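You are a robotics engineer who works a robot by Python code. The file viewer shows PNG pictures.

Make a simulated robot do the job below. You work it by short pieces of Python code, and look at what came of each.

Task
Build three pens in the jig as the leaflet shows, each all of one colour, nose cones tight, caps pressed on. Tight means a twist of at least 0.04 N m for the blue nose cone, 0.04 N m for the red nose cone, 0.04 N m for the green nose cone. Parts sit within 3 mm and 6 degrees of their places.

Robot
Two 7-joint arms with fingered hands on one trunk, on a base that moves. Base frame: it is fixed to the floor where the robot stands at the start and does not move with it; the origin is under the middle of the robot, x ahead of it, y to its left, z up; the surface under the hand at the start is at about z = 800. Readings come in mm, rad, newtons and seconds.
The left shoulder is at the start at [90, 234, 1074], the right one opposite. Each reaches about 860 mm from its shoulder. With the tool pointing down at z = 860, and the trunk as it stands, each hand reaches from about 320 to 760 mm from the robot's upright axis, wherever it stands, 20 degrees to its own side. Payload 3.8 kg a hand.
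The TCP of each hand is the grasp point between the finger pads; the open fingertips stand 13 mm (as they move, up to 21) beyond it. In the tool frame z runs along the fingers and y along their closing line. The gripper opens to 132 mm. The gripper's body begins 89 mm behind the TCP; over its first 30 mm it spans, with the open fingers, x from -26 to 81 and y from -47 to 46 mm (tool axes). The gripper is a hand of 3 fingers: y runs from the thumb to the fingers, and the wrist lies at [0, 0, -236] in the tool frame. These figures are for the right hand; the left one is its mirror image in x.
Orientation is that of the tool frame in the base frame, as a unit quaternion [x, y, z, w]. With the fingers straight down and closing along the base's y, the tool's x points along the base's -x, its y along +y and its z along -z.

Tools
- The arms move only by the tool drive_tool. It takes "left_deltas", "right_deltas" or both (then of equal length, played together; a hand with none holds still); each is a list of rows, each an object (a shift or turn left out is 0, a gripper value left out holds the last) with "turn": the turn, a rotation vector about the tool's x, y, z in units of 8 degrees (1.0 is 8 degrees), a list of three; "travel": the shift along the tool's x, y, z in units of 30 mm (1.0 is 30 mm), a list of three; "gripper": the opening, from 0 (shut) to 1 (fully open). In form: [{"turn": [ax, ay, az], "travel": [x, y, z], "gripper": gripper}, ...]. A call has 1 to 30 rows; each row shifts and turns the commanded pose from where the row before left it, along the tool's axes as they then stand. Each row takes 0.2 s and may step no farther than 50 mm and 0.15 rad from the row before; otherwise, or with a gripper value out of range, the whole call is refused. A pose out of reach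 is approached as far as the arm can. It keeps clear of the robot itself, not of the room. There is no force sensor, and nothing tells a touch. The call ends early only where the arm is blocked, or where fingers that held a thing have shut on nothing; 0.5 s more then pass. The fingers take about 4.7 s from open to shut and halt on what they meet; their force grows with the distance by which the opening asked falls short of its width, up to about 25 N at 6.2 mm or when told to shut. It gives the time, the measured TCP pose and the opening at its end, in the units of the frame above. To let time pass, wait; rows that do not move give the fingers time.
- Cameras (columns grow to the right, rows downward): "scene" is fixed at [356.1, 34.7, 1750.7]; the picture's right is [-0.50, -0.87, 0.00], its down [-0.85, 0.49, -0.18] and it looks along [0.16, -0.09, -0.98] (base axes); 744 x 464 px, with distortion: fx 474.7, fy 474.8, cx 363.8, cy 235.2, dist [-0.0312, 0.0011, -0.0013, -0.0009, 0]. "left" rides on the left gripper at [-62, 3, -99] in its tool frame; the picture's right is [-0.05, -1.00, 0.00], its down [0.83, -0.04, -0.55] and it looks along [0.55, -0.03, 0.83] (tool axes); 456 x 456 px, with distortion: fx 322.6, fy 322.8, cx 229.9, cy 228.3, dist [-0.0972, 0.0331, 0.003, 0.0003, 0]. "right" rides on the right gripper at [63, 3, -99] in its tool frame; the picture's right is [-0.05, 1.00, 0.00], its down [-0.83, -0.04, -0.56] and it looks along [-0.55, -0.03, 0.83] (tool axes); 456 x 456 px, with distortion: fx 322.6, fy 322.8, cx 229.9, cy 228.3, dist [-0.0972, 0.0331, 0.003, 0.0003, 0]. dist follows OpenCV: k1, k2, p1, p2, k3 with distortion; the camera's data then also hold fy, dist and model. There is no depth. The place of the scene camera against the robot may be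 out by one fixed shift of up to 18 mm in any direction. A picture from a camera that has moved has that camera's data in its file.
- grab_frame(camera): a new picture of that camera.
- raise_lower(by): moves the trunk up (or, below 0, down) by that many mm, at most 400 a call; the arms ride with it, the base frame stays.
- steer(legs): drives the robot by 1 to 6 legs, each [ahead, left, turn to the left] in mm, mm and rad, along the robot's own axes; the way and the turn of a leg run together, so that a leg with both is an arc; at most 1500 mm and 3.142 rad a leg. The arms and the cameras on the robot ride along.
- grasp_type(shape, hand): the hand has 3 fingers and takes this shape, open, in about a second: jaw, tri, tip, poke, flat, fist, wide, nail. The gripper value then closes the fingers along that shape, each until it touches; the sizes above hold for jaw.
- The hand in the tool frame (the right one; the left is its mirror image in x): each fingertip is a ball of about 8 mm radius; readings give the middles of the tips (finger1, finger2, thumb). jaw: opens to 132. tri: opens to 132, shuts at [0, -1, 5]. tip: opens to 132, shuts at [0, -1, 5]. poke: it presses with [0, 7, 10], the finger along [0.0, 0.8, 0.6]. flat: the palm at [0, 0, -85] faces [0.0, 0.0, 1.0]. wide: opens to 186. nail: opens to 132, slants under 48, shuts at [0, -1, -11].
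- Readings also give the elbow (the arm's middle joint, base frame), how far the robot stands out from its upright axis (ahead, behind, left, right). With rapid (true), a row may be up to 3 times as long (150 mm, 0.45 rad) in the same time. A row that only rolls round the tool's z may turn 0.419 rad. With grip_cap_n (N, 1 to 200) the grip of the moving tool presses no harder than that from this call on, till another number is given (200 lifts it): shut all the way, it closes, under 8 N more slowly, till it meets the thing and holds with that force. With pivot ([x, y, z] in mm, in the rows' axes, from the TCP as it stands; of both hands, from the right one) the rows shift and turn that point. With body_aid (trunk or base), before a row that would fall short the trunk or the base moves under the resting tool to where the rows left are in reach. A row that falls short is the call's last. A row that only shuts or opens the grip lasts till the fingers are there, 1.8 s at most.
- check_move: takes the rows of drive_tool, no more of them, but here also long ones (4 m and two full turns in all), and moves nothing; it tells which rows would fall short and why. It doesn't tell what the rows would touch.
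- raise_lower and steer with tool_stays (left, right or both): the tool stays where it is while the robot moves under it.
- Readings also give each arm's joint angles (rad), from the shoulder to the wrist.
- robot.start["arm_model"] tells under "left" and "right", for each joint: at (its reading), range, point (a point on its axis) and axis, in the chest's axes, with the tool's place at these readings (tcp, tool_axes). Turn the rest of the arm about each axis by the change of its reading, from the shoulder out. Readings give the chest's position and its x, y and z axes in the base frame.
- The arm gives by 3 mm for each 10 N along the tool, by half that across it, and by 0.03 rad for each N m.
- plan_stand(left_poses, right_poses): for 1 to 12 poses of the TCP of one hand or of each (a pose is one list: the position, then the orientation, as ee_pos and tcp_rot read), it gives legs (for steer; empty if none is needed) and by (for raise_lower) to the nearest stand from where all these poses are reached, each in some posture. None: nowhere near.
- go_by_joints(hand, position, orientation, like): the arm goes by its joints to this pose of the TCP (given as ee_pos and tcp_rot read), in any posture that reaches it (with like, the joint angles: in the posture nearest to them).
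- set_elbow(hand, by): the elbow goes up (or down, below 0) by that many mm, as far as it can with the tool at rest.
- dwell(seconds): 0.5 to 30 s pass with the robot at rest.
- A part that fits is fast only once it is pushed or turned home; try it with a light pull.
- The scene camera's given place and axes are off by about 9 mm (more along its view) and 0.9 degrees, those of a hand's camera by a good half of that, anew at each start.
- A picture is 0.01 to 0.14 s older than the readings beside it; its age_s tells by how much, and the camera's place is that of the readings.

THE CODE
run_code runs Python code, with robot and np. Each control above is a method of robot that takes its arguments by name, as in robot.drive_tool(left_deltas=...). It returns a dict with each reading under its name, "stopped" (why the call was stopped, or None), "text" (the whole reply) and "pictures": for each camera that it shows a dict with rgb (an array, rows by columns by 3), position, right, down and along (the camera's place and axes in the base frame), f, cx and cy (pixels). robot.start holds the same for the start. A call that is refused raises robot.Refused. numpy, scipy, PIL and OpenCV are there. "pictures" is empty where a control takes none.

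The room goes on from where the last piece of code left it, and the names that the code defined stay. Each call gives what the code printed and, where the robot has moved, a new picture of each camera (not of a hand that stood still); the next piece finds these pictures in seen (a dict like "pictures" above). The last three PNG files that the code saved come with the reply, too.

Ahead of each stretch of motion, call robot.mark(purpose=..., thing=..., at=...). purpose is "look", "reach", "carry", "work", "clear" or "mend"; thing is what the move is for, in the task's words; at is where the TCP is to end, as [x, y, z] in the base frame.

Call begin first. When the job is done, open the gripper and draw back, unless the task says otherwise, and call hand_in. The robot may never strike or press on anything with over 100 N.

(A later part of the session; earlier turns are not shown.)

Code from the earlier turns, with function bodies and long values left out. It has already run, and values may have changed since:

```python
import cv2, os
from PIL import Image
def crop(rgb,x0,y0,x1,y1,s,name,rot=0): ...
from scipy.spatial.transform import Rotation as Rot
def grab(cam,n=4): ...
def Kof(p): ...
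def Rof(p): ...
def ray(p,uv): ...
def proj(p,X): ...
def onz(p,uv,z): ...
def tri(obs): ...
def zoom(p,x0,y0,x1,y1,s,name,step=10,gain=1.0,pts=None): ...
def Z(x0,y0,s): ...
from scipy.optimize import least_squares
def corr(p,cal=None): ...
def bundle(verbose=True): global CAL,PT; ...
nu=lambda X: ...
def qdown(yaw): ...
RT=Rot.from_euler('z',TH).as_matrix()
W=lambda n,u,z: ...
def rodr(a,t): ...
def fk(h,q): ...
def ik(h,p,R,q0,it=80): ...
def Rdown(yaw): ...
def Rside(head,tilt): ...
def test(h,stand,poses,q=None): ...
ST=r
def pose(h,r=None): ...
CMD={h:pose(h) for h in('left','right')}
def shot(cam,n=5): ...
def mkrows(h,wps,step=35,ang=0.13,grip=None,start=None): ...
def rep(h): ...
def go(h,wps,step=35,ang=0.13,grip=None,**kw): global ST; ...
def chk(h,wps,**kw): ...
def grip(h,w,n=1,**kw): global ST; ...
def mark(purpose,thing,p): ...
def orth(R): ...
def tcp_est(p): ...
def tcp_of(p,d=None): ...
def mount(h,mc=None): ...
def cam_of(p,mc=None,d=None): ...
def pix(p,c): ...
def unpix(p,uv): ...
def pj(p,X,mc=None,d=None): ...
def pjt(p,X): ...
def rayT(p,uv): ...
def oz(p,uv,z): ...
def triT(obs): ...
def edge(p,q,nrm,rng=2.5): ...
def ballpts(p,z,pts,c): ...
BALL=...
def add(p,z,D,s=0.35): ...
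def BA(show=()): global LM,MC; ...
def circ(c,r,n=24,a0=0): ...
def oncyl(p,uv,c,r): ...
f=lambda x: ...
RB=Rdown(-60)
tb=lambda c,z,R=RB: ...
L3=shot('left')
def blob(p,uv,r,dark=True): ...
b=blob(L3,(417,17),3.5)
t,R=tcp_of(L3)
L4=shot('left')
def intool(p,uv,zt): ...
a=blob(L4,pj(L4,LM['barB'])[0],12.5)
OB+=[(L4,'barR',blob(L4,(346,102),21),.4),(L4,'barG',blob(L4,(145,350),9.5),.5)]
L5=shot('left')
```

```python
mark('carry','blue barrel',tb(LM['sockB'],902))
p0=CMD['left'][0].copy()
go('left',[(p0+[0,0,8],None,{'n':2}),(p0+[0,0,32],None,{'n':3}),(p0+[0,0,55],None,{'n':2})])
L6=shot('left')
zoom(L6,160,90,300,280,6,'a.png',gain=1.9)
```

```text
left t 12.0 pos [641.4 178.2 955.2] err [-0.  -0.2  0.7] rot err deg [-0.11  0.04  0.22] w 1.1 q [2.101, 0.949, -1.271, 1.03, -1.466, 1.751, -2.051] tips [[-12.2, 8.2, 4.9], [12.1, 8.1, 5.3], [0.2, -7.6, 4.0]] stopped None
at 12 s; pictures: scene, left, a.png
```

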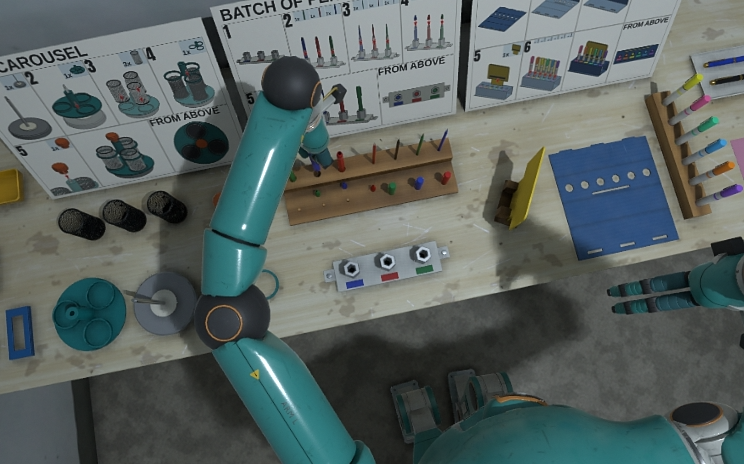

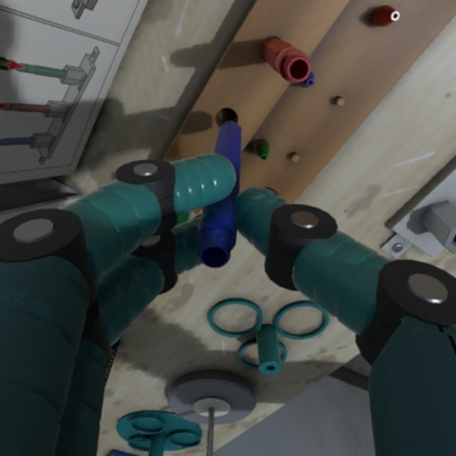

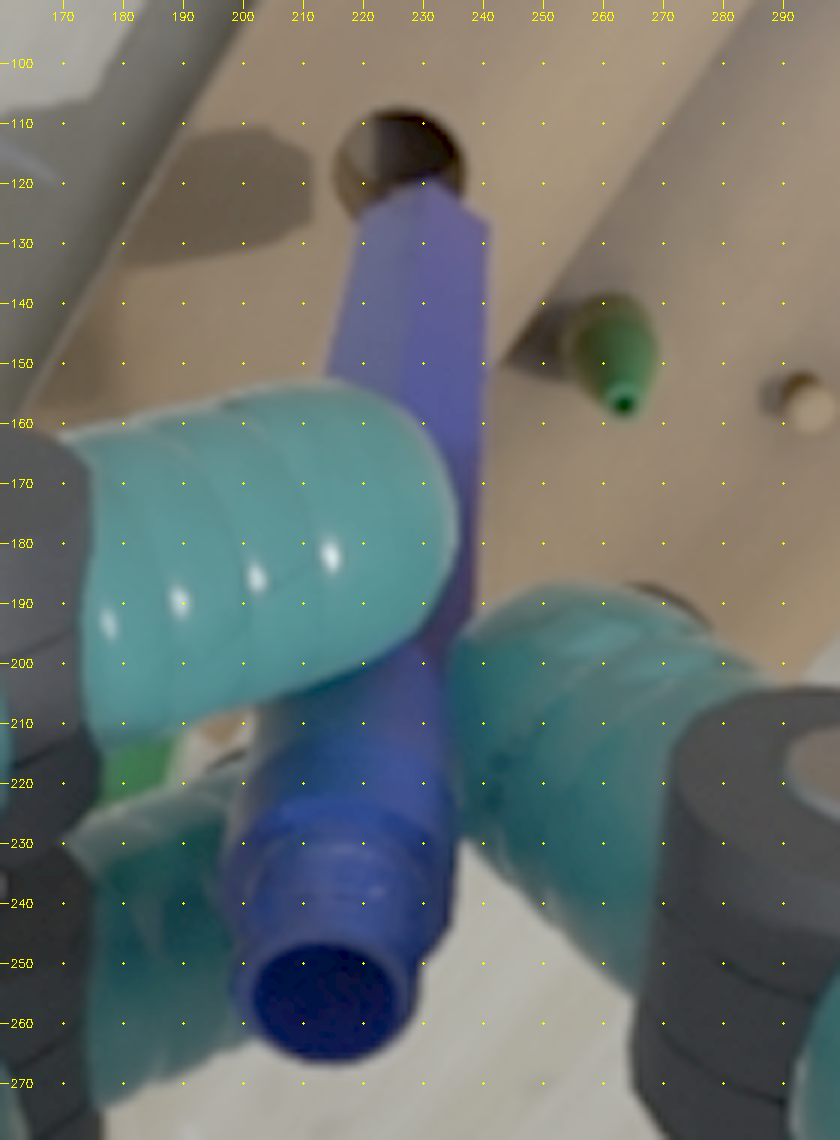

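```python
R6=shot('right');S6=shot('scene')
zoom(R6,330,230,456,400,6,'b.png',gain=1.5)
zoom(S6,280,125,360,205,12,'c.png',gain=1.5)
z=Z(160,90,6)
add(L6,z,{'conG':(624,403),'peg2':(810,408)})
OB+=[(L6,'barR',blob(L6,(298,68),11),.35),(L6,'conR',blob(L6,(395,15),3.2),.35)]
BA(('bar','con','soc'))
zt=tcp_of(L4)[0][2]-LM['barB'][2];print(zt)
top=intool(L6,z(328,1003),zt);print('top',top)
for Lb in(100,105,110,115):
    vs=[intool(L6,z(*v),zt+Lb) for v in[(362,214),(426,176),(491,224)]]
    print(Lb,np.round(vs,1).tolist(),np.linalg.norm(vs[0]-vs[2]).round(2))
print('hole',oz(L6,z(399,174),832.5), np.linalg.norm(oz(L6,z(333,172),832.5)-oz(L6,z(466,176),832.5)))
z4=Z(130,120,6)
print('AF',np.linalg.norm(oz(L4,z4(444,527),900.3)-oz(L4,z4(654,541),900.3)))
```

```text
rms 0.51 max 3.1 rad 7.95
scene [ 7.5654  1.0696 -6.9062  0.0024  0.0015  0.0097] [5.0737 4.3464 2.2413 0.0053 0.0049 0.0025]
left [ 5.5716 -0.6537  9.0198 -0.0089 -0.0047  0.0029] [0.4112 0.2682 0.6074 0.0023 0.0022 0.0018]
right [-0.0014 -3.3032  0.2834  0.0006 -0.0072  0.0025] [1.646  1.6386 1.5524 0.0034 0.0035 0.0028]
pose d [[0.0, 0.0, 0.0], [0.0, -0.1, -0.0], [-0.2, 0.1, 0.2], [-0.2, 0.3, 0.1], [-0.6, -0.9, -0.2], [0.3, 1.0, 0.1], [0.8, -0.2, -0.1], [-0.2, -0.1, 0.0]]
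barB [643.5 180.1 921.1]; barG [643.7 229.8 921.7]; barR [643.4 130.  921.2]; conB [613.1 132.1 835. ]; conG [607.9 187.7 834.4]; conR [596.1  76.6 835.2]; sockB [440.5 150.8 846.3]; sockG [439.9  10.8 845.8]; sockR [440.1  80.7 846.7]
-20.959114046417085
top [ -0.39383028   4.55420728 -20.95911405]
100 [[-7.2, 6.2, 79.0], [-10.8, 0.7, 79.0], [-6.9, -5.2, 79.0]] 11.34
105 [[-5.8, 6.3, 84.0], [-9.5, 0.7, 84.0], [-5.4, -5.4, 84.0]] 11.68
110 [[-4.3, 6.4, 89.0], [-8.1, 0.6, 89.0], [-3.9, -5.6, 89.0]] 12.02
115 [[-2.8, 6.5, 94.0], [-6.7, 0.6, 94.0], [-2.4, -5.9, 94.0]] 12.35
hole [643.47566982 179.98628025 832.5       ] 14.52076011808031
AF 11.347024610052879
at 12 s; pictures: b.png, c.png
```

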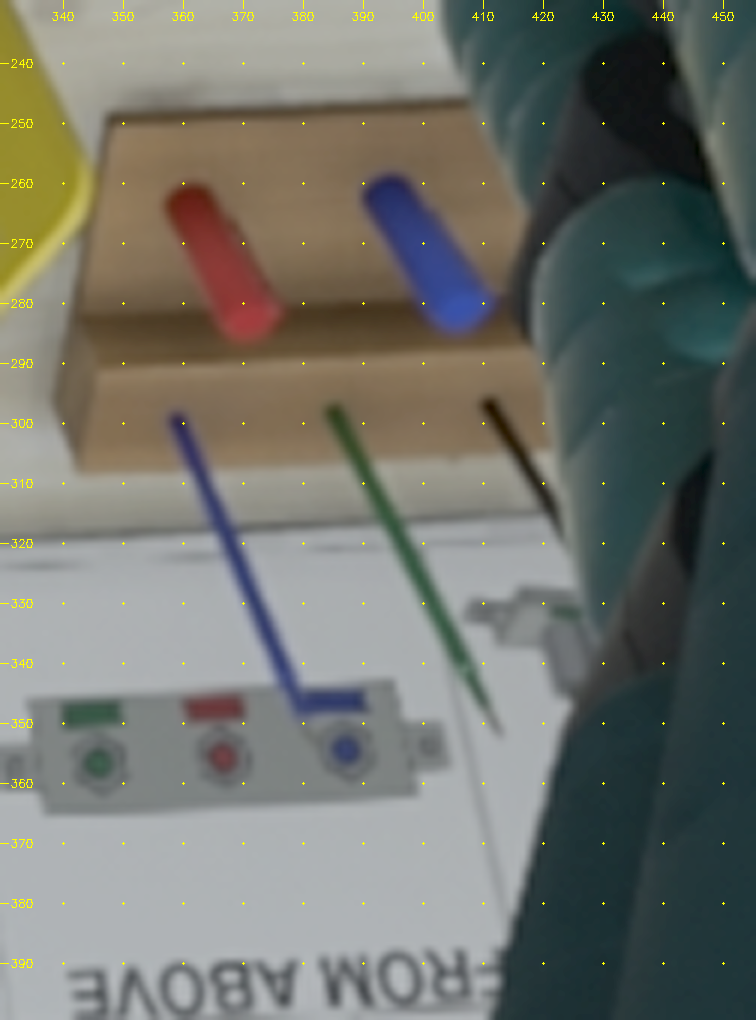

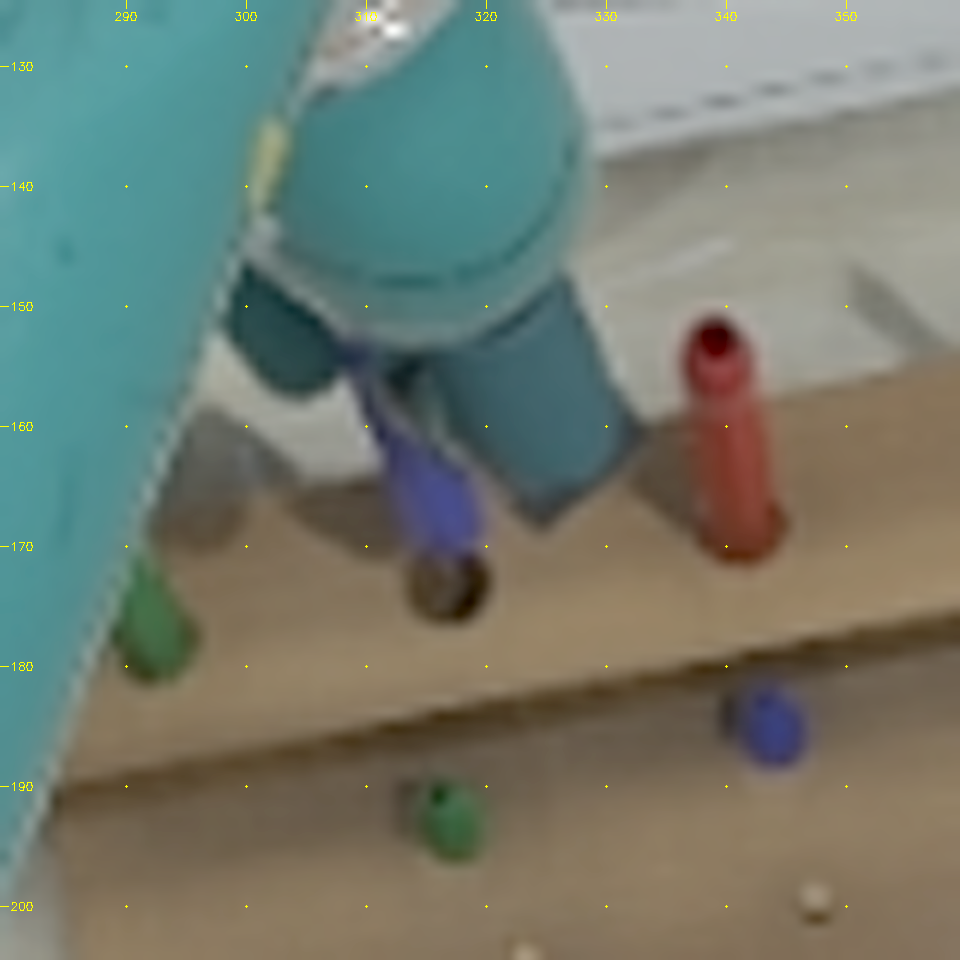

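```python
def chest(r=None):
    r=ST if r is None else r
    return RT.T@np.array(r['chest position']),RT.T@orth(np.array(r['chest axes']).T)
def ikT(h,p,R,q0):
    cp,cR=chest();return ik(h,cR.T@(np.array(p,float)-cp),cR.T@R,q0)
def fkT(h,q):
    cp,cR=chest();t,R,ps,ax=fk(h,q);return cp+cR@t,cR@R,cp+ps@cR.T
print(fkT('left',ST['left_joint angles'])[0],pose('left')[0])
for P_,hd,tl in[((420,-95,1000),72,30),((400,-90,960),72,20),((400,-80,950),70,25)]:
    q,e,m,el=ikT('right',P_,Rside(hd,tl),[1.5,1.2,-.8,2.2,-1.7,.8,-1.2]);print(P_,q.round(2),e,m,fkT('right',q)[2][3].round())
q,e,m,el=ikT('right',(420,-95,1000),Rside(72,30),[1.5,1.2,-.8,2.2,-1.7,.8,-1.2])
q0=np.array(ST['right_joint angles'])
for s in np.linspace(0,1,11):
    t,R,ps=fkT('right',q0+(q-q0)*s);print(t.round(),R[:,2].round(2),ps[3].round(),ps[5].round())
z=Z(160,90,6)
print(triT([(L6,z(425,250)),(S6,np.array([315.9,168.2]))]),tcp_of(L6)[0])
```

```text
[640.72484348 177.38179422 954.94165881] [641.35440702 178.24546165 955.2       ]
(420, -95, 1000) [ 1.29  1.4  -0.49  2.39 -1.47  0.76 -1.52] 9.717881199937129e-16 0.12623552065827415 [ 250. -559. 1044.]
(400, -90, 960) [ 0.95  1.36 -0.42  2.48 -1.67  0.52 -1.57] 1.4972382224647243e-15 0.035270943683169964 [ 213. -571.  992.]
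(400, -80, 950) [ 1.    1.22 -0.39  2.5  -1.83  0.76 -1.4 ] 1.6898272417342787e-15 0.013575348727988601 [ 234. -551.  961.]
[ 295. -263. 1113.] [ 0. -0. -1.] [  91. -478. 1314.] [ 295. -263. 1350.]
[ 322. -279. 1101.] [ 0.08  0.09 -0.99] [  91. -507. 1290.] [ 302. -300. 1336.]
[ 346. -289. 1086.] [ 0.16  0.17 -0.97] [  95. -533. 1263.] [ 309. -330. 1316.]
[ 370. -293. 1070.] [ 0.22  0.25 -0.94] [ 103. -554. 1234.] [ 317. -353. 1292.]
[ 391. -288. 1053.] [ 0.28  0.34 -0.9 ] [ 115. -570. 1204.] [ 326. -367. 1266.]
[ 410. -275. 1036.] [ 0.32  0.42 -0.85] [ 131. -582. 1174.] [ 335. -373. 1238.]
[ 425. -252. 1021.] [ 0.34  0.5  -0.8 ] [ 150. -588. 1144.] [ 344. -370. 1210.]
[ 435. -222. 1010.] [ 0.35  0.58 -0.73] [ 172. -589. 1115.] [ 352. -360. 1183.]
[ 439. -184. 1002.] [ 0.35  0.67 -0.66] [ 196. -584. 1089.] [ 357. -342. 1158.]
[ 434. -141.  999.] [ 0.32  0.75 -0.58] [ 223. -574. 1065.] [ 359. -318. 1137.]
[ 420.  -95. 1000.] [ 0.27  0.82 -0.5 ] [ 250. -559. 1044.] [ 357. -290. 1118.]
(array([642.27010741, 177.90176107, 865.22263879]), [array([-1.3,  0.9]), array([0.5, 0.1])]) [641.15120564 177.76949892 955.38430282]
at 12 s; pictures: none, as the robot has not moved
```

```python
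def upright(top,bot,Rn):
    a=np.array(bot,float)-top;a/=np.linalg.norm(a);w=Rn@a;v=np.cross(w,[0,0,-1.])
    return Rot.from_rotvec(v/max(1e-9,np.linalg.norm(v))*np.arcsin(np.linalg.norm(v))).as_matrix()@Rn
def go2(lw,rw,lk={},rk={},**kw):
    global ST
    a,ea=mkrows('left',lw,**lk);b,eb=mkrows('right',rw,**rk);n=max(len(a),len(b))
    a+=[{'travel':[0,0,0]}]*(n-len(a));b+=[{'travel':[0,0,0]}]*(n-len(b))
    ST=robot.drive_tool(left_deltas=a,right_deltas=b,**kw);CMD['left']=ea;CMD['right']=eb;rep('left');rep('right')
    if ST['stopped']: print(ST['text'])
bot=np.array([-1.1,0.5,89]);Ru=upright(top,bot,RB)
CMD['left']=(tcp_of(L6)[0],orth(tcp_of(L6)[1]+CMD['left'][1]))
tg=np.array([*LM['sockB'][:2],846.3])-Ru@bot
go2([(tg+[15,2,20],Ru),(tg+[0,0,8],Ru,{'step':10})],[(CMD['right'][0],None,{'n':8})],lk={'step':28},rk={'grip':24})
mark('reach','blue refill',(408,-95,1010))
q,e,m,el=ikT('right',(408,-95,1010),Rside(74,30),q);print(q,e,m)
ST=robot.go_by_joints(hand='right',position=W(408,-95,1010).tolist(),orientation=Rot.from_matrix(RT@Rside(74,30)).as_quat().tolist(),like=q.tolist())
CMD['right']=(np.array([408,-95,1010.]),Rside(74,30));rep('right');rep('left')
L7=shot('left');R7=shot('right')
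zoom(L7,160,70,300,280,6,'a.png',gain=1.7,pts=pj(L7,circ(LM['sockB'],15.3,6)))
```

```text
left t 14.2 pos [434.8 151.1 944.4] err [-2.2  1.8  1.2] rot err deg [0.02 0.14 0.06] w 1.1 q [2.061, 1.351, -1.216, 2.089, -1.302, 1.653, -1.389] tips [[-12.2, 8.2, 4.9], [12.1, 8.1, 5.3], [0.2, -7.6, 4.0]] stopped None
right t 14.2 pos [ 295.2 -263.1 1114.6] err [-0.1  0.2  0.1] rot err deg [-0.   -0.   -0.13] w 25.7 q [0.646, 2.491, 0.517, 2.044, -0.496, 1.604, 2.431] tips [[12.5, 15.4, 4.1], [-12.6, 16.1, 4.0], [0.0, -19.1, 2.2]] stopped None
[ 1.2425007   1.36321071 -0.37868187  2.39588829 -1.42136083  0.83786365 -1.54658475] 2.2201812733308995e-16 0.11738170502999079
right t 19.4 pos [ 409.   -94.9 1009.1] err [ 1.   0.1 -0.9] rot err deg [-0.14 -0.17  0.21] w 24.0 q [1.232, 1.34, -0.354, 2.393, -1.428, 0.866, -1.548] tips [[12.2, 19.7, 5.2], [-11.7, 20.5, 5.5], [-0.2, -21.4, 3.7]] stopped None
left t 19.4 pos [435.1 151.  944.4] err [-1.8  1.7  1.2] rot err deg [0.02 0.14 0.06] w 1.1 q [2.063, 1.351, -1.216, 2.086, -1.302, 1.653, -1.391] tips [[-12.2, 8.2, 4.9], [12.1, 8.1, 5.3], [0.2, -7.6, 4.0]] stopped None
at 19 s; pictures: scene, right, left, a.png
```

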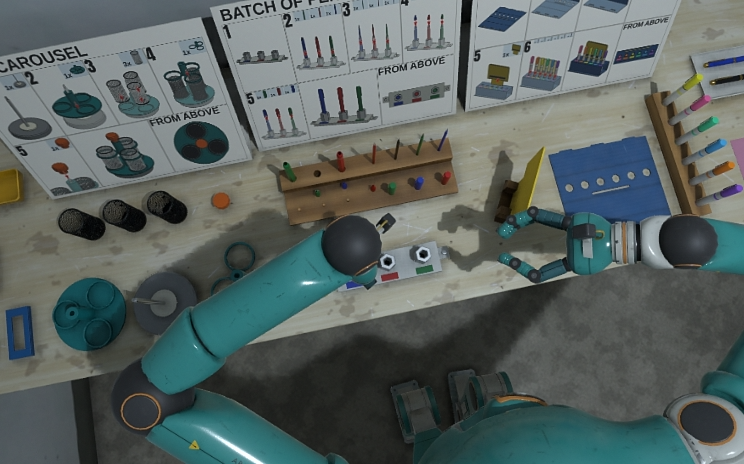

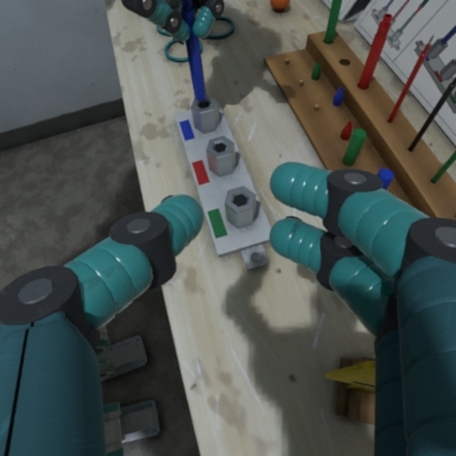

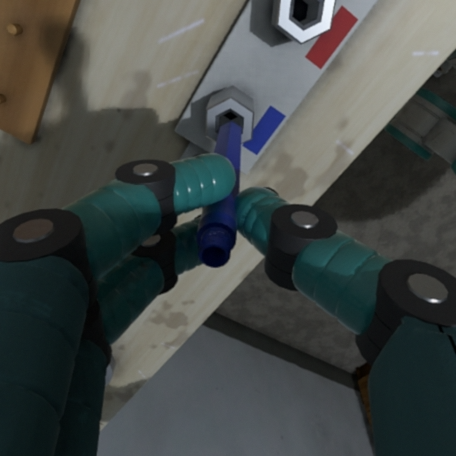

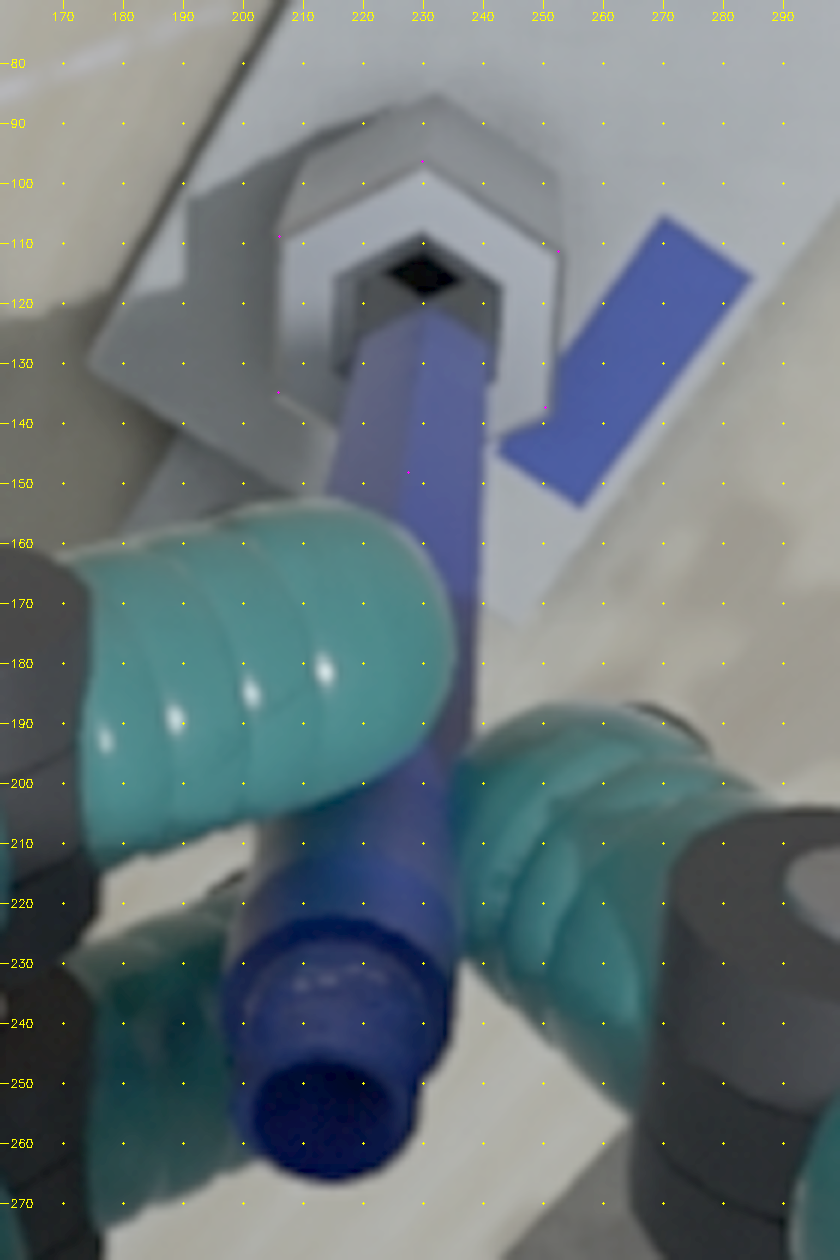

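```python
R7=shot('right',8)
allp=lambda p:pj(p,list(LM.values()))
zoom(R7,165,60,285,275,6,'a.png',gain=1.4,pts=allp(R7))
zoom(R7,255,0,456,195,6,'b.png',gain=1.4,pts=allp(R7))
zoom(R7,130,150,390,290,5,'c.png',gain=1.4)
```

```text
at 19 s; pictures: a.png, b.png, c.png
```

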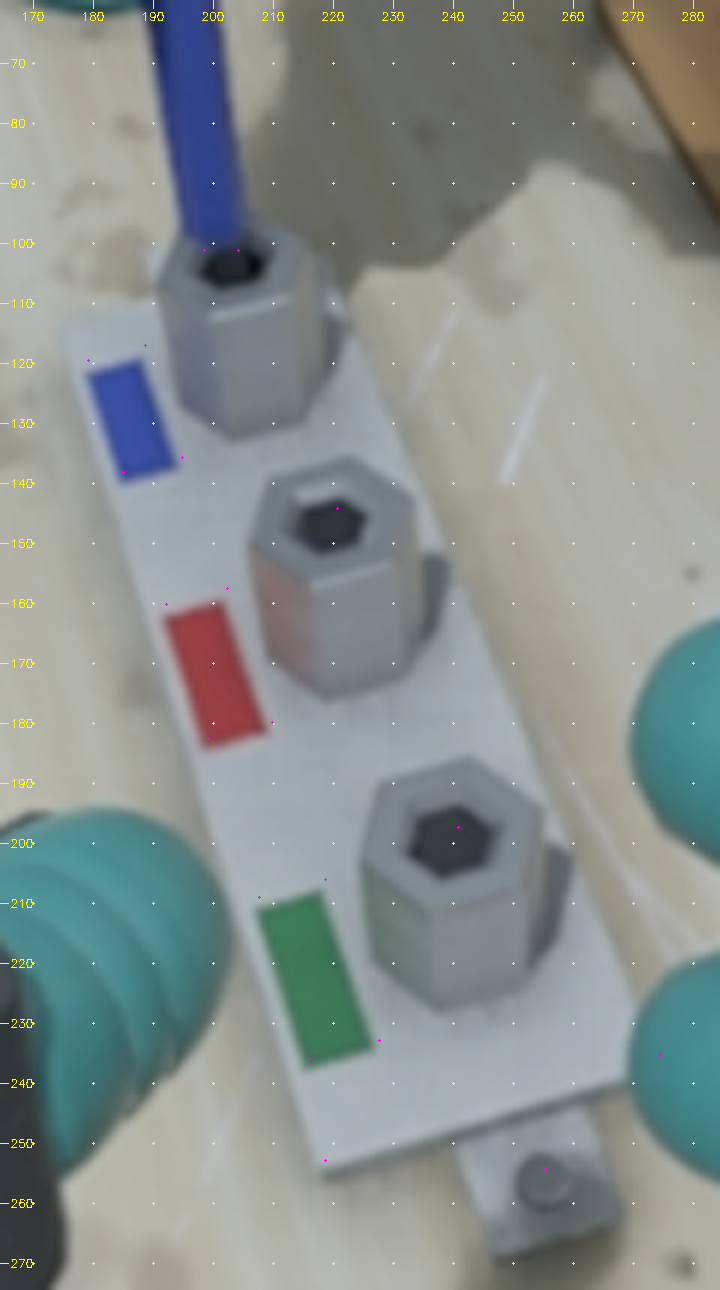

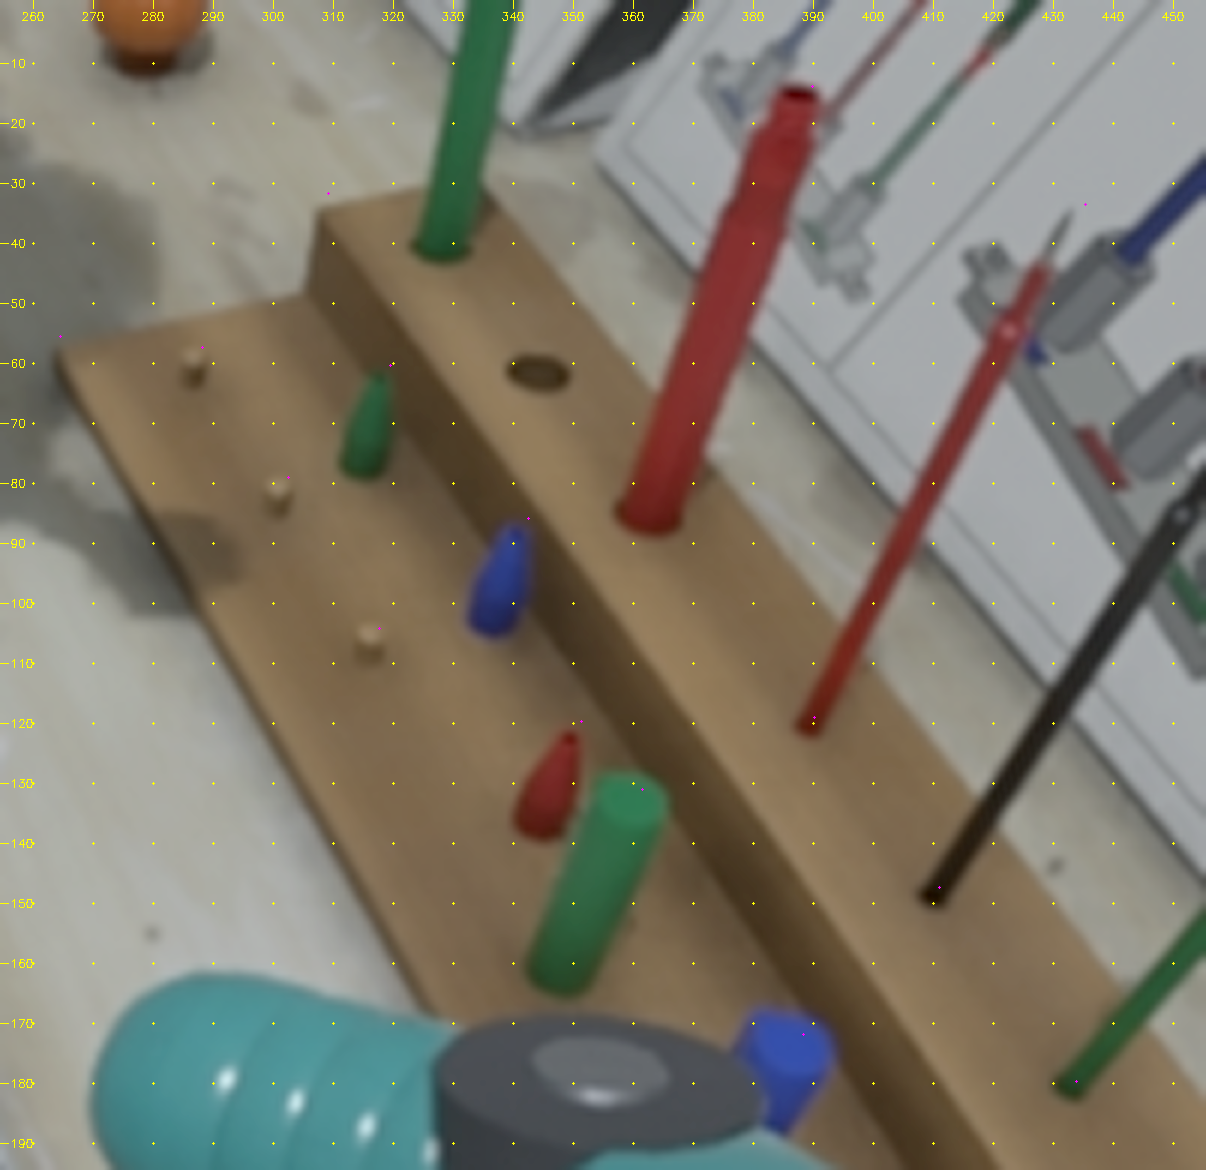

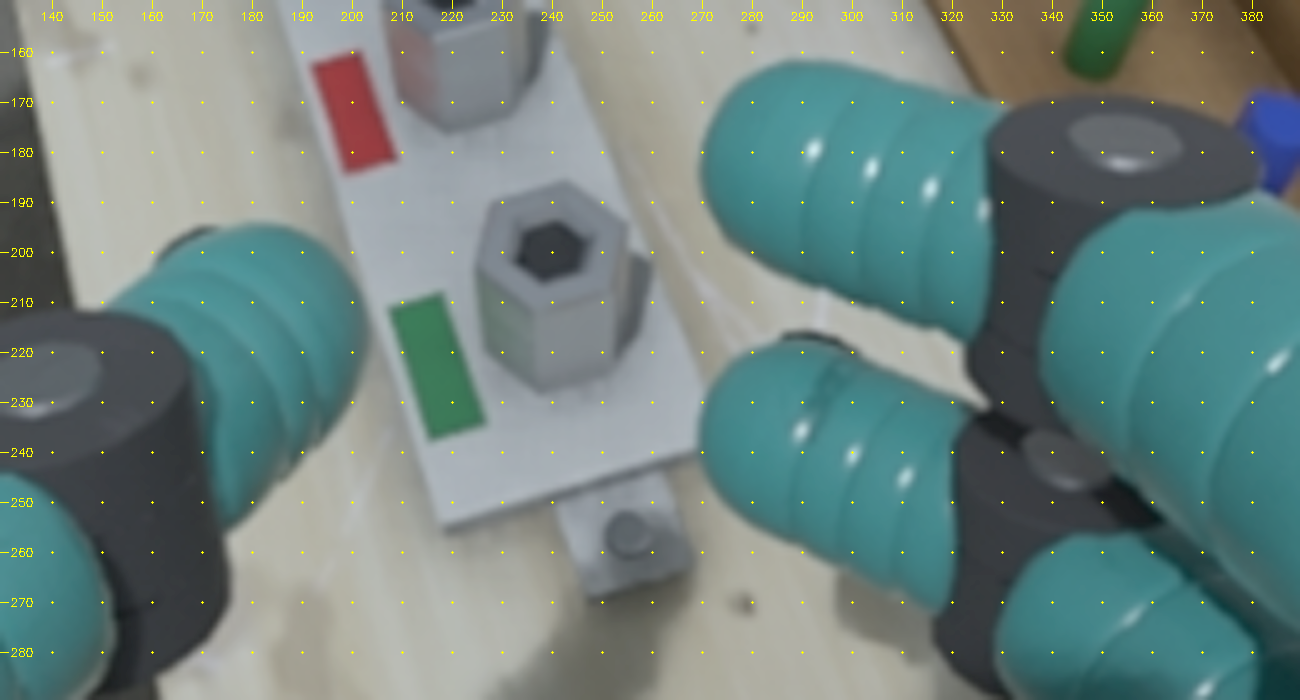

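```python
add(R7,Z(165,60,6),{'sockG':[(470,756),(544,808),(533,880),(437,908),(362,857),(381,781)],'sockR':[(350,456),(414,497),(402,560),(316,586),(249,541),(268,478)],'sockB':(232,262),
'lb4':(87,371),'lb1':(140,358),'lb2':(178,468),'lb3':(123,485),'lr4':(163,616),'lr1':(223,598),'lr2':(268,733),'lr3':(204,751),'lg4':(256,909),'lg1':(322,889),'lg2':(375,1048),'lg3':(305,1070),'boltR':(544,1181),'j1':(320,1171)})
add(R7,Z(255,0,6),{'barR':(798,93),'conG':(381,379),'conB':(516,528),'conR':(570,739),'peg1':(193,360),'peg2':(278,490),'peg3':(370,637),'capG':(631,800),'capB':(792,1042),'rk1':(57,353),'rk5':(320,211),'rbR':(809,727),'rbK':(933,895),'rbG':(1070,1087)},.45)
add(R7,Z(255,0,6),{'refR':(1072,211)},.6)
z=Z(130,150,5)
BALL+=[('right',ballpts(R7,z,[(810,60),(770,68),(730,98),(706,140),(701,185),(715,228),(745,260),(780,280)],(815,172)),(12,19.8,5.2)),
('right',ballpts(R7,z,[(765,347),(730,372),(707,405),(700,445),(712,488),(740,520),(770,538)],(803,440)),(-12,19.8,5.2)),
('right',ballpts(R7,z,[(230,228),(270,224),(315,240),(350,275),(365,320),(358,370),(335,410)],(258,335)),(0,-21.0,4.0))]
z=Z(160,70,6)
add(L7,z,{'sockB':[(281,238),(552,414)],'lb2':(663,213),'lb3':(754,277),'lb4':(581,511),'lb1':(496,452)})
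add(L7,z,{'sockB':[(556,257),(275,396)]})
BA(('bar','con','soc','cap','ref'))
def midline(p,A,B,r,ts,rng=2.5,thr=2):
    A=np.array(A,float);B=np.array(B,float);o,_=cam_of(p);out=[];ws=[]
    for t in ts:
        X=A+(B-A)*t;s=np.cross(B-A,X-o);s/=np.linalg.norm(s);e1,e2=pj(p,[X+r*s,X-r*s]);ax=np.diff(pj(p,[X,X+(B-A)*.01]),axis=0)[0];n=np.array([-ax[1],ax[0]]);n/=np.linalg.norm(n)
        (a,ga),(b,gb)=edge(p,e1,n,rng),edge(p,e2,n,rng)
        if min(ga,gb)>thr: out.append((a+b)/2);ws.append(2*r*((a-b)@n)/((e1-e2)@n))
    return np.array(out),np.array(ws)
def fitaxis(A,B,views,prior=5):
    A=np.array(A,float);B=np.array(B,float)
    def f(x):
        a=np.r_[x[:2],A[2]];b=np.r_[x[2:],B[2]];r=[(x-np.r_[A[:2],B[:2]])/prior*.2]
        for p,uv in views:
            o,R=cam_of(p);d=unpix(p,uv)@R.T;c=np.cross(d,b-a);r.append(c@(a-o)/np.linalg.norm(c,axis=1))
        return np.concatenate(r)
    s=least_squares(f,np.r_[A[:2],B[:2]],loss='soft_l1',f_scale=.2);return np.r_[s.x[:2],A[2]],np.r_[s.x[2:],B[2]],np.abs(s.fun[4:]).max()
t,R=tcp_of(L7);A=t+R@bot;B=t+R@top;print('pred',A,B)
m1,w1=midline(L7,A,B,5.8,np.linspace(.02,.25,6));m2,w2=midline(R7,A,B,6.4,np.linspace(.08,.55,10));print(w1.round(1),w2.round(1))
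A2,B2,e=fitaxis(A,B,[(L7,np.vstack([m1,[z(326,1117)]*3])),(R7,m2)]);print(A2,B2,e,'sock',LM['sockB'])
zoom(R7,165,0,245,125,9,'a.png',gain=1.5,pts=np.vstack([pj(R7,circ(A2,6.6,6)),m2]))
```

```text
rms 0.6 max 3.4 rad 8.04
scene [ 7.1734  2.4441 -6.686   0.0027  0.0028  0.0084] [4.7906 4.2188 1.7866 0.005  0.0047 0.0021]
left [ 6.2194 -0.6411  9.5289 -0.0059 -0.0043  0.0018] [0.3354 0.2293 0.4519 0.0018 0.0019 0.0016]
right [ 0.2922 -2.2081 -0.6142  0.0026 -0.0088 -0.0001] [0.4092 0.2296 0.5926 0.0016 0.0017 0.002 ]
pose d [[0.0, -0.0, 0.0], [0.5, -0.4, -0.0], [-0.5, 0.2, 0.1], [-0.2, 0.1, 0.1], [-0.6, -0.6, -0.1], [0.2, 1.2, -0.0], [0.7, -0.1, -0.2], [-0.2, 0.1, 0.0], [0.2, 0.0, 0.1], [-0.0, -0.3, 0.0]]
barB [643.3 180.5 920.5]; barG [643.3 230.2 920.8]; barR [643.3 130.5 920.9]; capB [581.4 -14.5 857.8]; capG [582.2  40.9 856.5]; capR [581.8 -69.1 857. ]; conB [612.9 132.5 833.9]; conG [607.6 188.1 833. ]; conR [595.6  76.4 833.2]; refB [642.7 -69.5 937.5]; refG [642.7 -25.  936.9]; refK [642.8  20.  937.2]; refR [643.   65.2 938.7]; sockB [440.1 150.9 845.2]; sockG [440.   10.8 845.7]; sockR [440.   80.8 845.3]
pred [438.38114029 151.47490526 854.98879934] [438.79108297 151.62793549 965.02402353]
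[12.7 12.4 12.5 12.4 12.5 12.6] [13.3 13.1 12.9 13.2 13.  13.1 13.  13.5 13.7 15.7]
[437.77296672 153.15438041 854.98879934] [439.27128964 150.83412804 965.02402353] 1.1091698454648997 sock [440.14456469 150.91891911 845.16245544]
at 19 s; pictures: a.png
```

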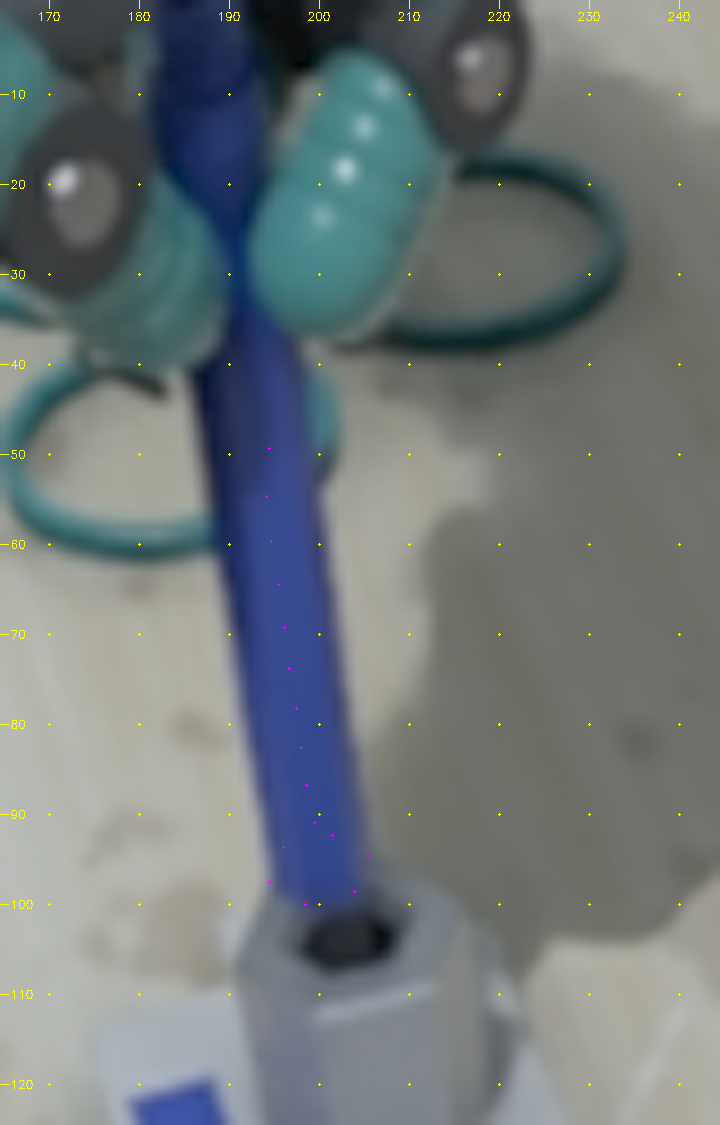

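```python
mark('carry','blue barrel',tb(LM['sockB'],902))
def rel(h,*ds,**kw):
    p=CMD[h][0].copy();w=[]
    for d in ds: p=p+np.array(d[:3],float);w.append((p,None,{'n':d[3]} if len(d)>3 else {}))
    return go(h,w,**kw)
rel('left',(1.8,-1.0,-7.5,3))
L8=shot('left');R8=shot('right');R8['T0']=R7['T0'];R8['d']=R7['d']
def pair(name,*items):
    ims=[]
    for it in items:
        zoom(*it[:6],'t.png',**(it[6] if len(it)>6 else {'gain':1.5}));ims.append(np.array(Image.open('t.png')))
    os.remove('t.png');H=max(i.shape[0] for i in ims)
    Image.fromarray(np.hstack([np.pad(i,((0,H-i.shape[0]),(0,6),(0,0))) for i in ims])).save(name)
pair('a.png',(L8,195,85,265,165,10),(R8,175,65,235,135,10))
```

```text
left t 20.4 pos [438.5 149.3 935.5] err [-0.3  1.  -0.2] rot err deg [0.02 0.14 0.06] w 0.6 q [2.046, 1.344, -1.223, 2.082, -1.321, 1.641, -1.395] tips [[-12.2, 8.2, 4.9], [12.1, 8.1, 5.3], [0.2, -7.6, 4.0]] stopped None
at 20 s; pictures: scene, left, a.png
```

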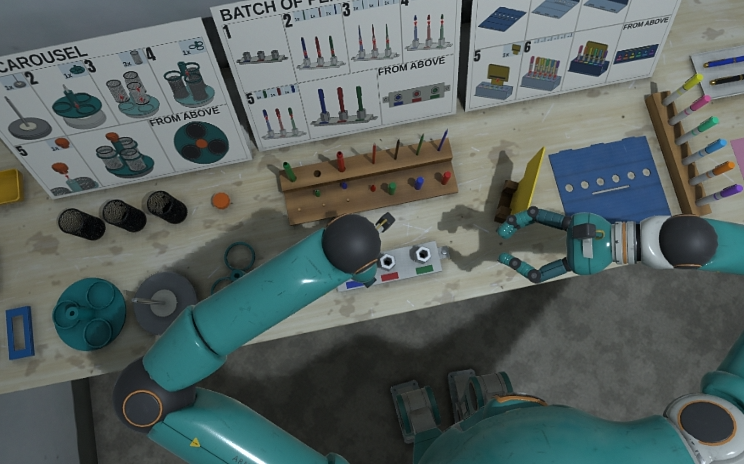

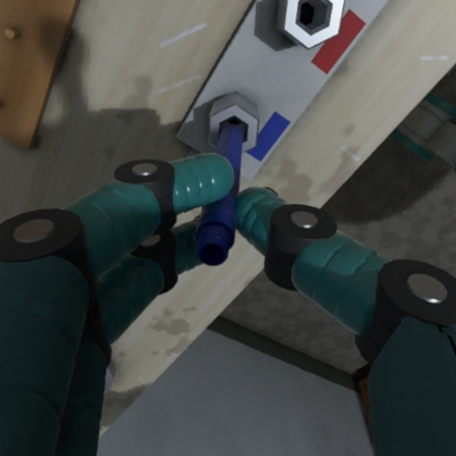

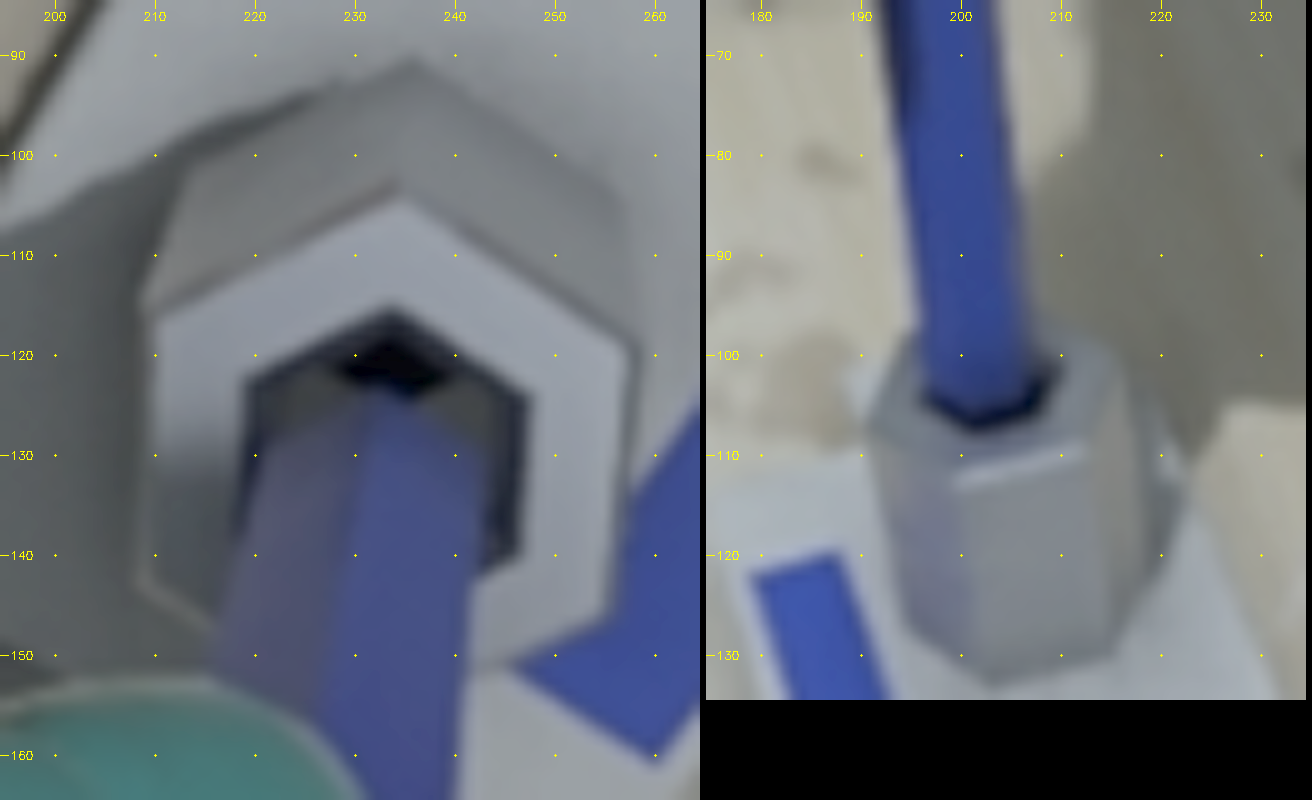

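```python
rel('left',(0.2,-0.3,-6,2),(-0.6,-0.4,-20,4),(0,0,-7,3))
L9=shot('left');R9=shot('right');R9['T0']=R7['T0'];R9['d']=R7['d']
pair('a.png',(L9,180,100,280,280,5,{'gain':1.8}),(R9,165,0,245,140,7))
```

```text
left t 22.6 pos [438.7 148.7 903.2] err [0.3 1.  0.5] rot err deg [0.02 0.14 0.06] w 1.0 q [1.983, 1.332, -1.246, 2.112, -1.388, 1.587, -1.375] tips [[-12.2, 8.2, 4.9], [12.1, 8.1, 5.3], [0.2, -7.6, 4.0]] stopped None
at 23 s; pictures: scene, left, a.png
```

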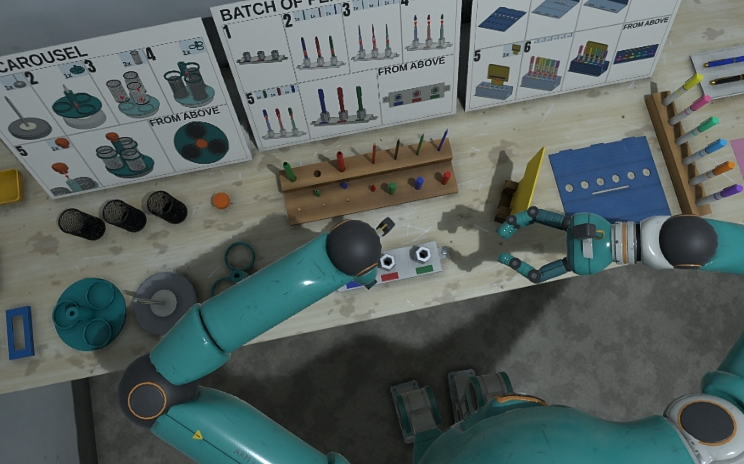

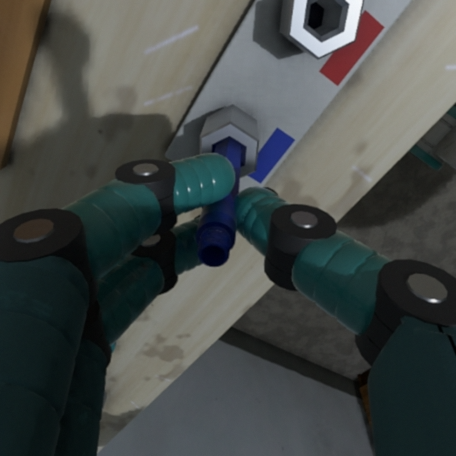

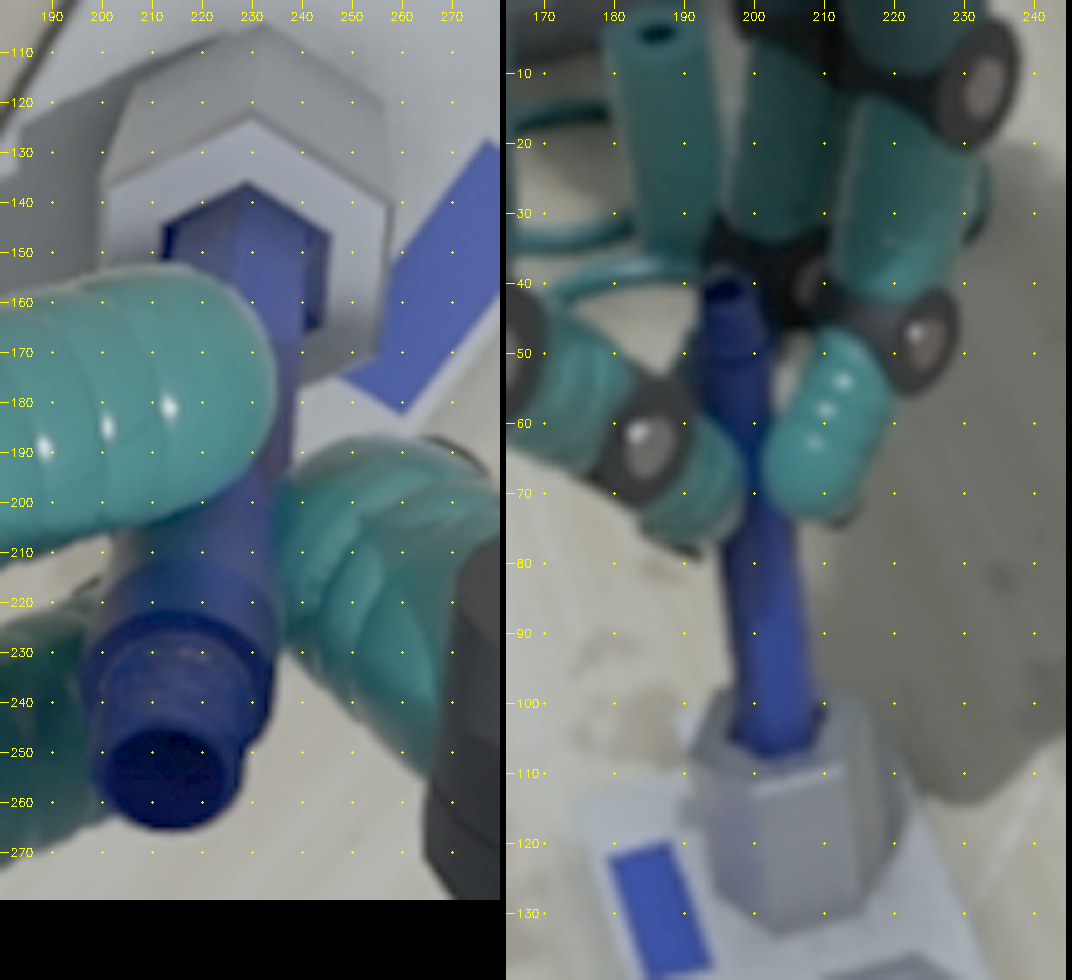

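```python
def rshot(n=6):
    p=shot('right',n);p['T0']=RREF['T0'];p['d']=RREF.get('d',np.zeros(6));return p
RREF=R7
rel('left',(0,0,-4.5,3))
L10=shot('left');R10=rshot()
pair('a.png',(L10,180,100,280,280,5,{'gain':1.8}),(R10,165,0,245,140,7))
```

```text
left t 23.4 pos [437.  146.6 901.4] err [-1.4 -1.   3.2] rot err deg [-0.09  0.18  0.05] w 1.0 q [1.976, 1.333, -1.246, 2.119, -1.395, 1.581, -1.372] tips [[-12.2, 8.2, 4.9], [12.1, 8.1, 5.3], [0.2, -7.6, 4.0]] stopped None
at 23 s; pictures: scene, a.png
```

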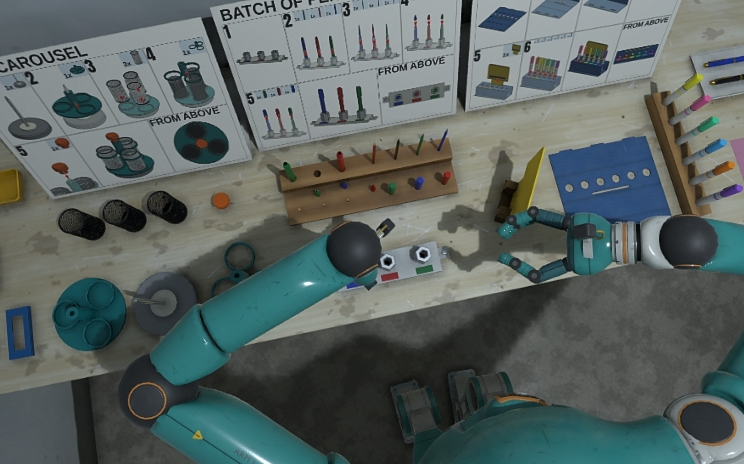

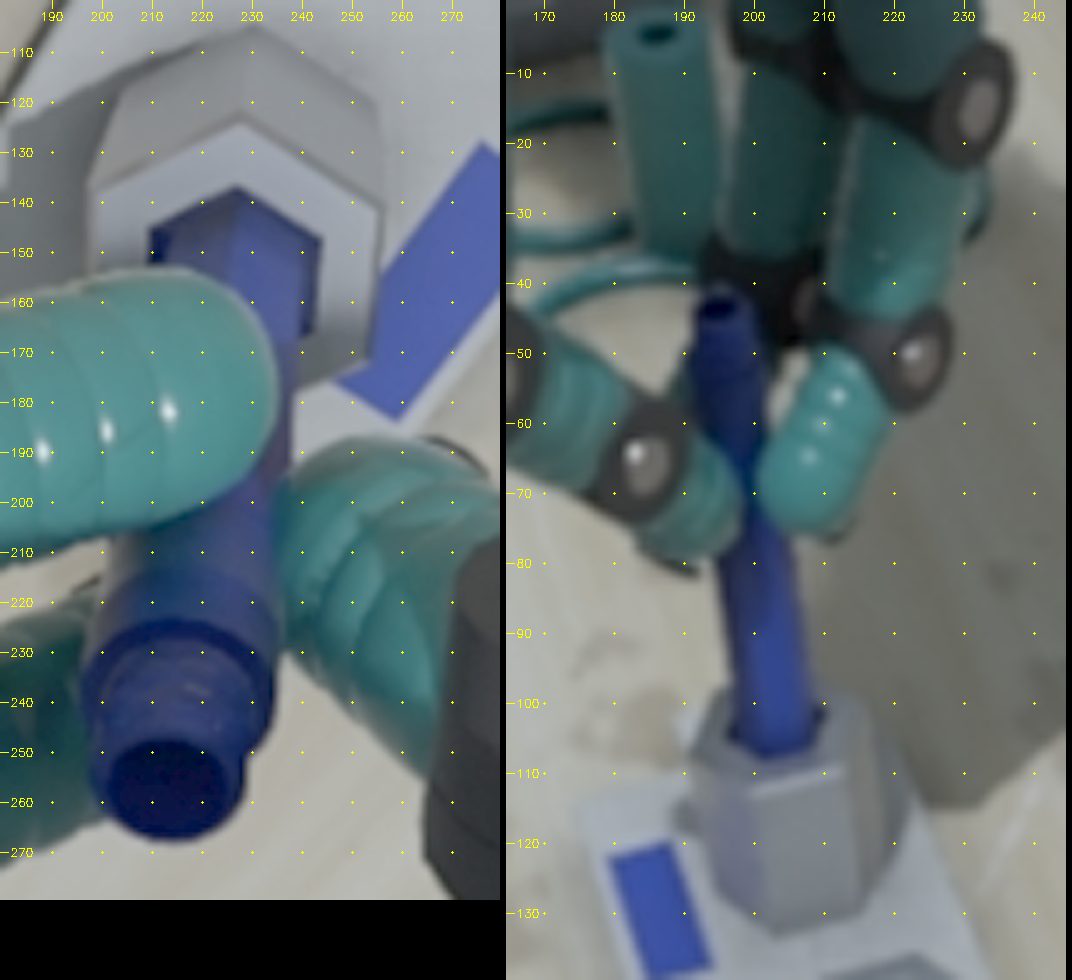

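```python
mark('clear','blue barrel',CMD['left'][0]+[0,0,50])
p0=CMD['left'][0].copy()
go('left',[(p0+[0,0,3],None,{'n':4}),(p0+[0,0,50],None,{'n':3})],grip=20)
L11=shot('left');R11=rshot()
mark('reach','red barrel',tb(LM['barR'],899.5))
go('left',[(tb(LM['barR'],952)-[20,0,0],RB),(tb(LM['barR'],938),RB,{'n':2})],step=30)
L12=shot('left')
a=blob(L12,pj(L12,LM['barR'])[0],10.5);print(a,pj(L12,LM['barR']),intool(L12,a,tcp_of(L12)[0][2]-920.7))
pair('a.png',(L11,180,90,280,250,5,{'gain':1.8}),(R11,165,20,245,140,6),(L12,180,90,280,250,5,{'gain':1.8,'pts':a}))
```

```text
left t 26.1 pos [436.9 148.9 948.9] err [-1.4  1.3  0.7] rot err deg [-0.09  0.18  0.05] w 20.8 q [2.073, 1.344, -1.216, 2.073, -1.293, 1.662, -1.396] tips [[-11.9, 17.3, 5.4], [12.5, 17.9, 4.9], [-0.4, -18.4, 4.1]] stopped None
left t 28.4 pos [638.7 131.  938.3] err [-2.1  1.9  0.3] rot err deg [ 0.19  0.17 -0.11] w 20.8 q [2.114, 0.869, -1.307, 1.04, -1.45, 1.714, -1.97] tips [[-11.9, 17.3, 5.4], [12.5, 17.9, 4.9], [-0.4, -18.4, 4.1]] stopped None
[225.50304978 187.28582672] [[221.89663085 184.90782456]] [-1.93472923  2.06163868 18.02448291]
at 28 s; pictures: scene, left, a.png
```

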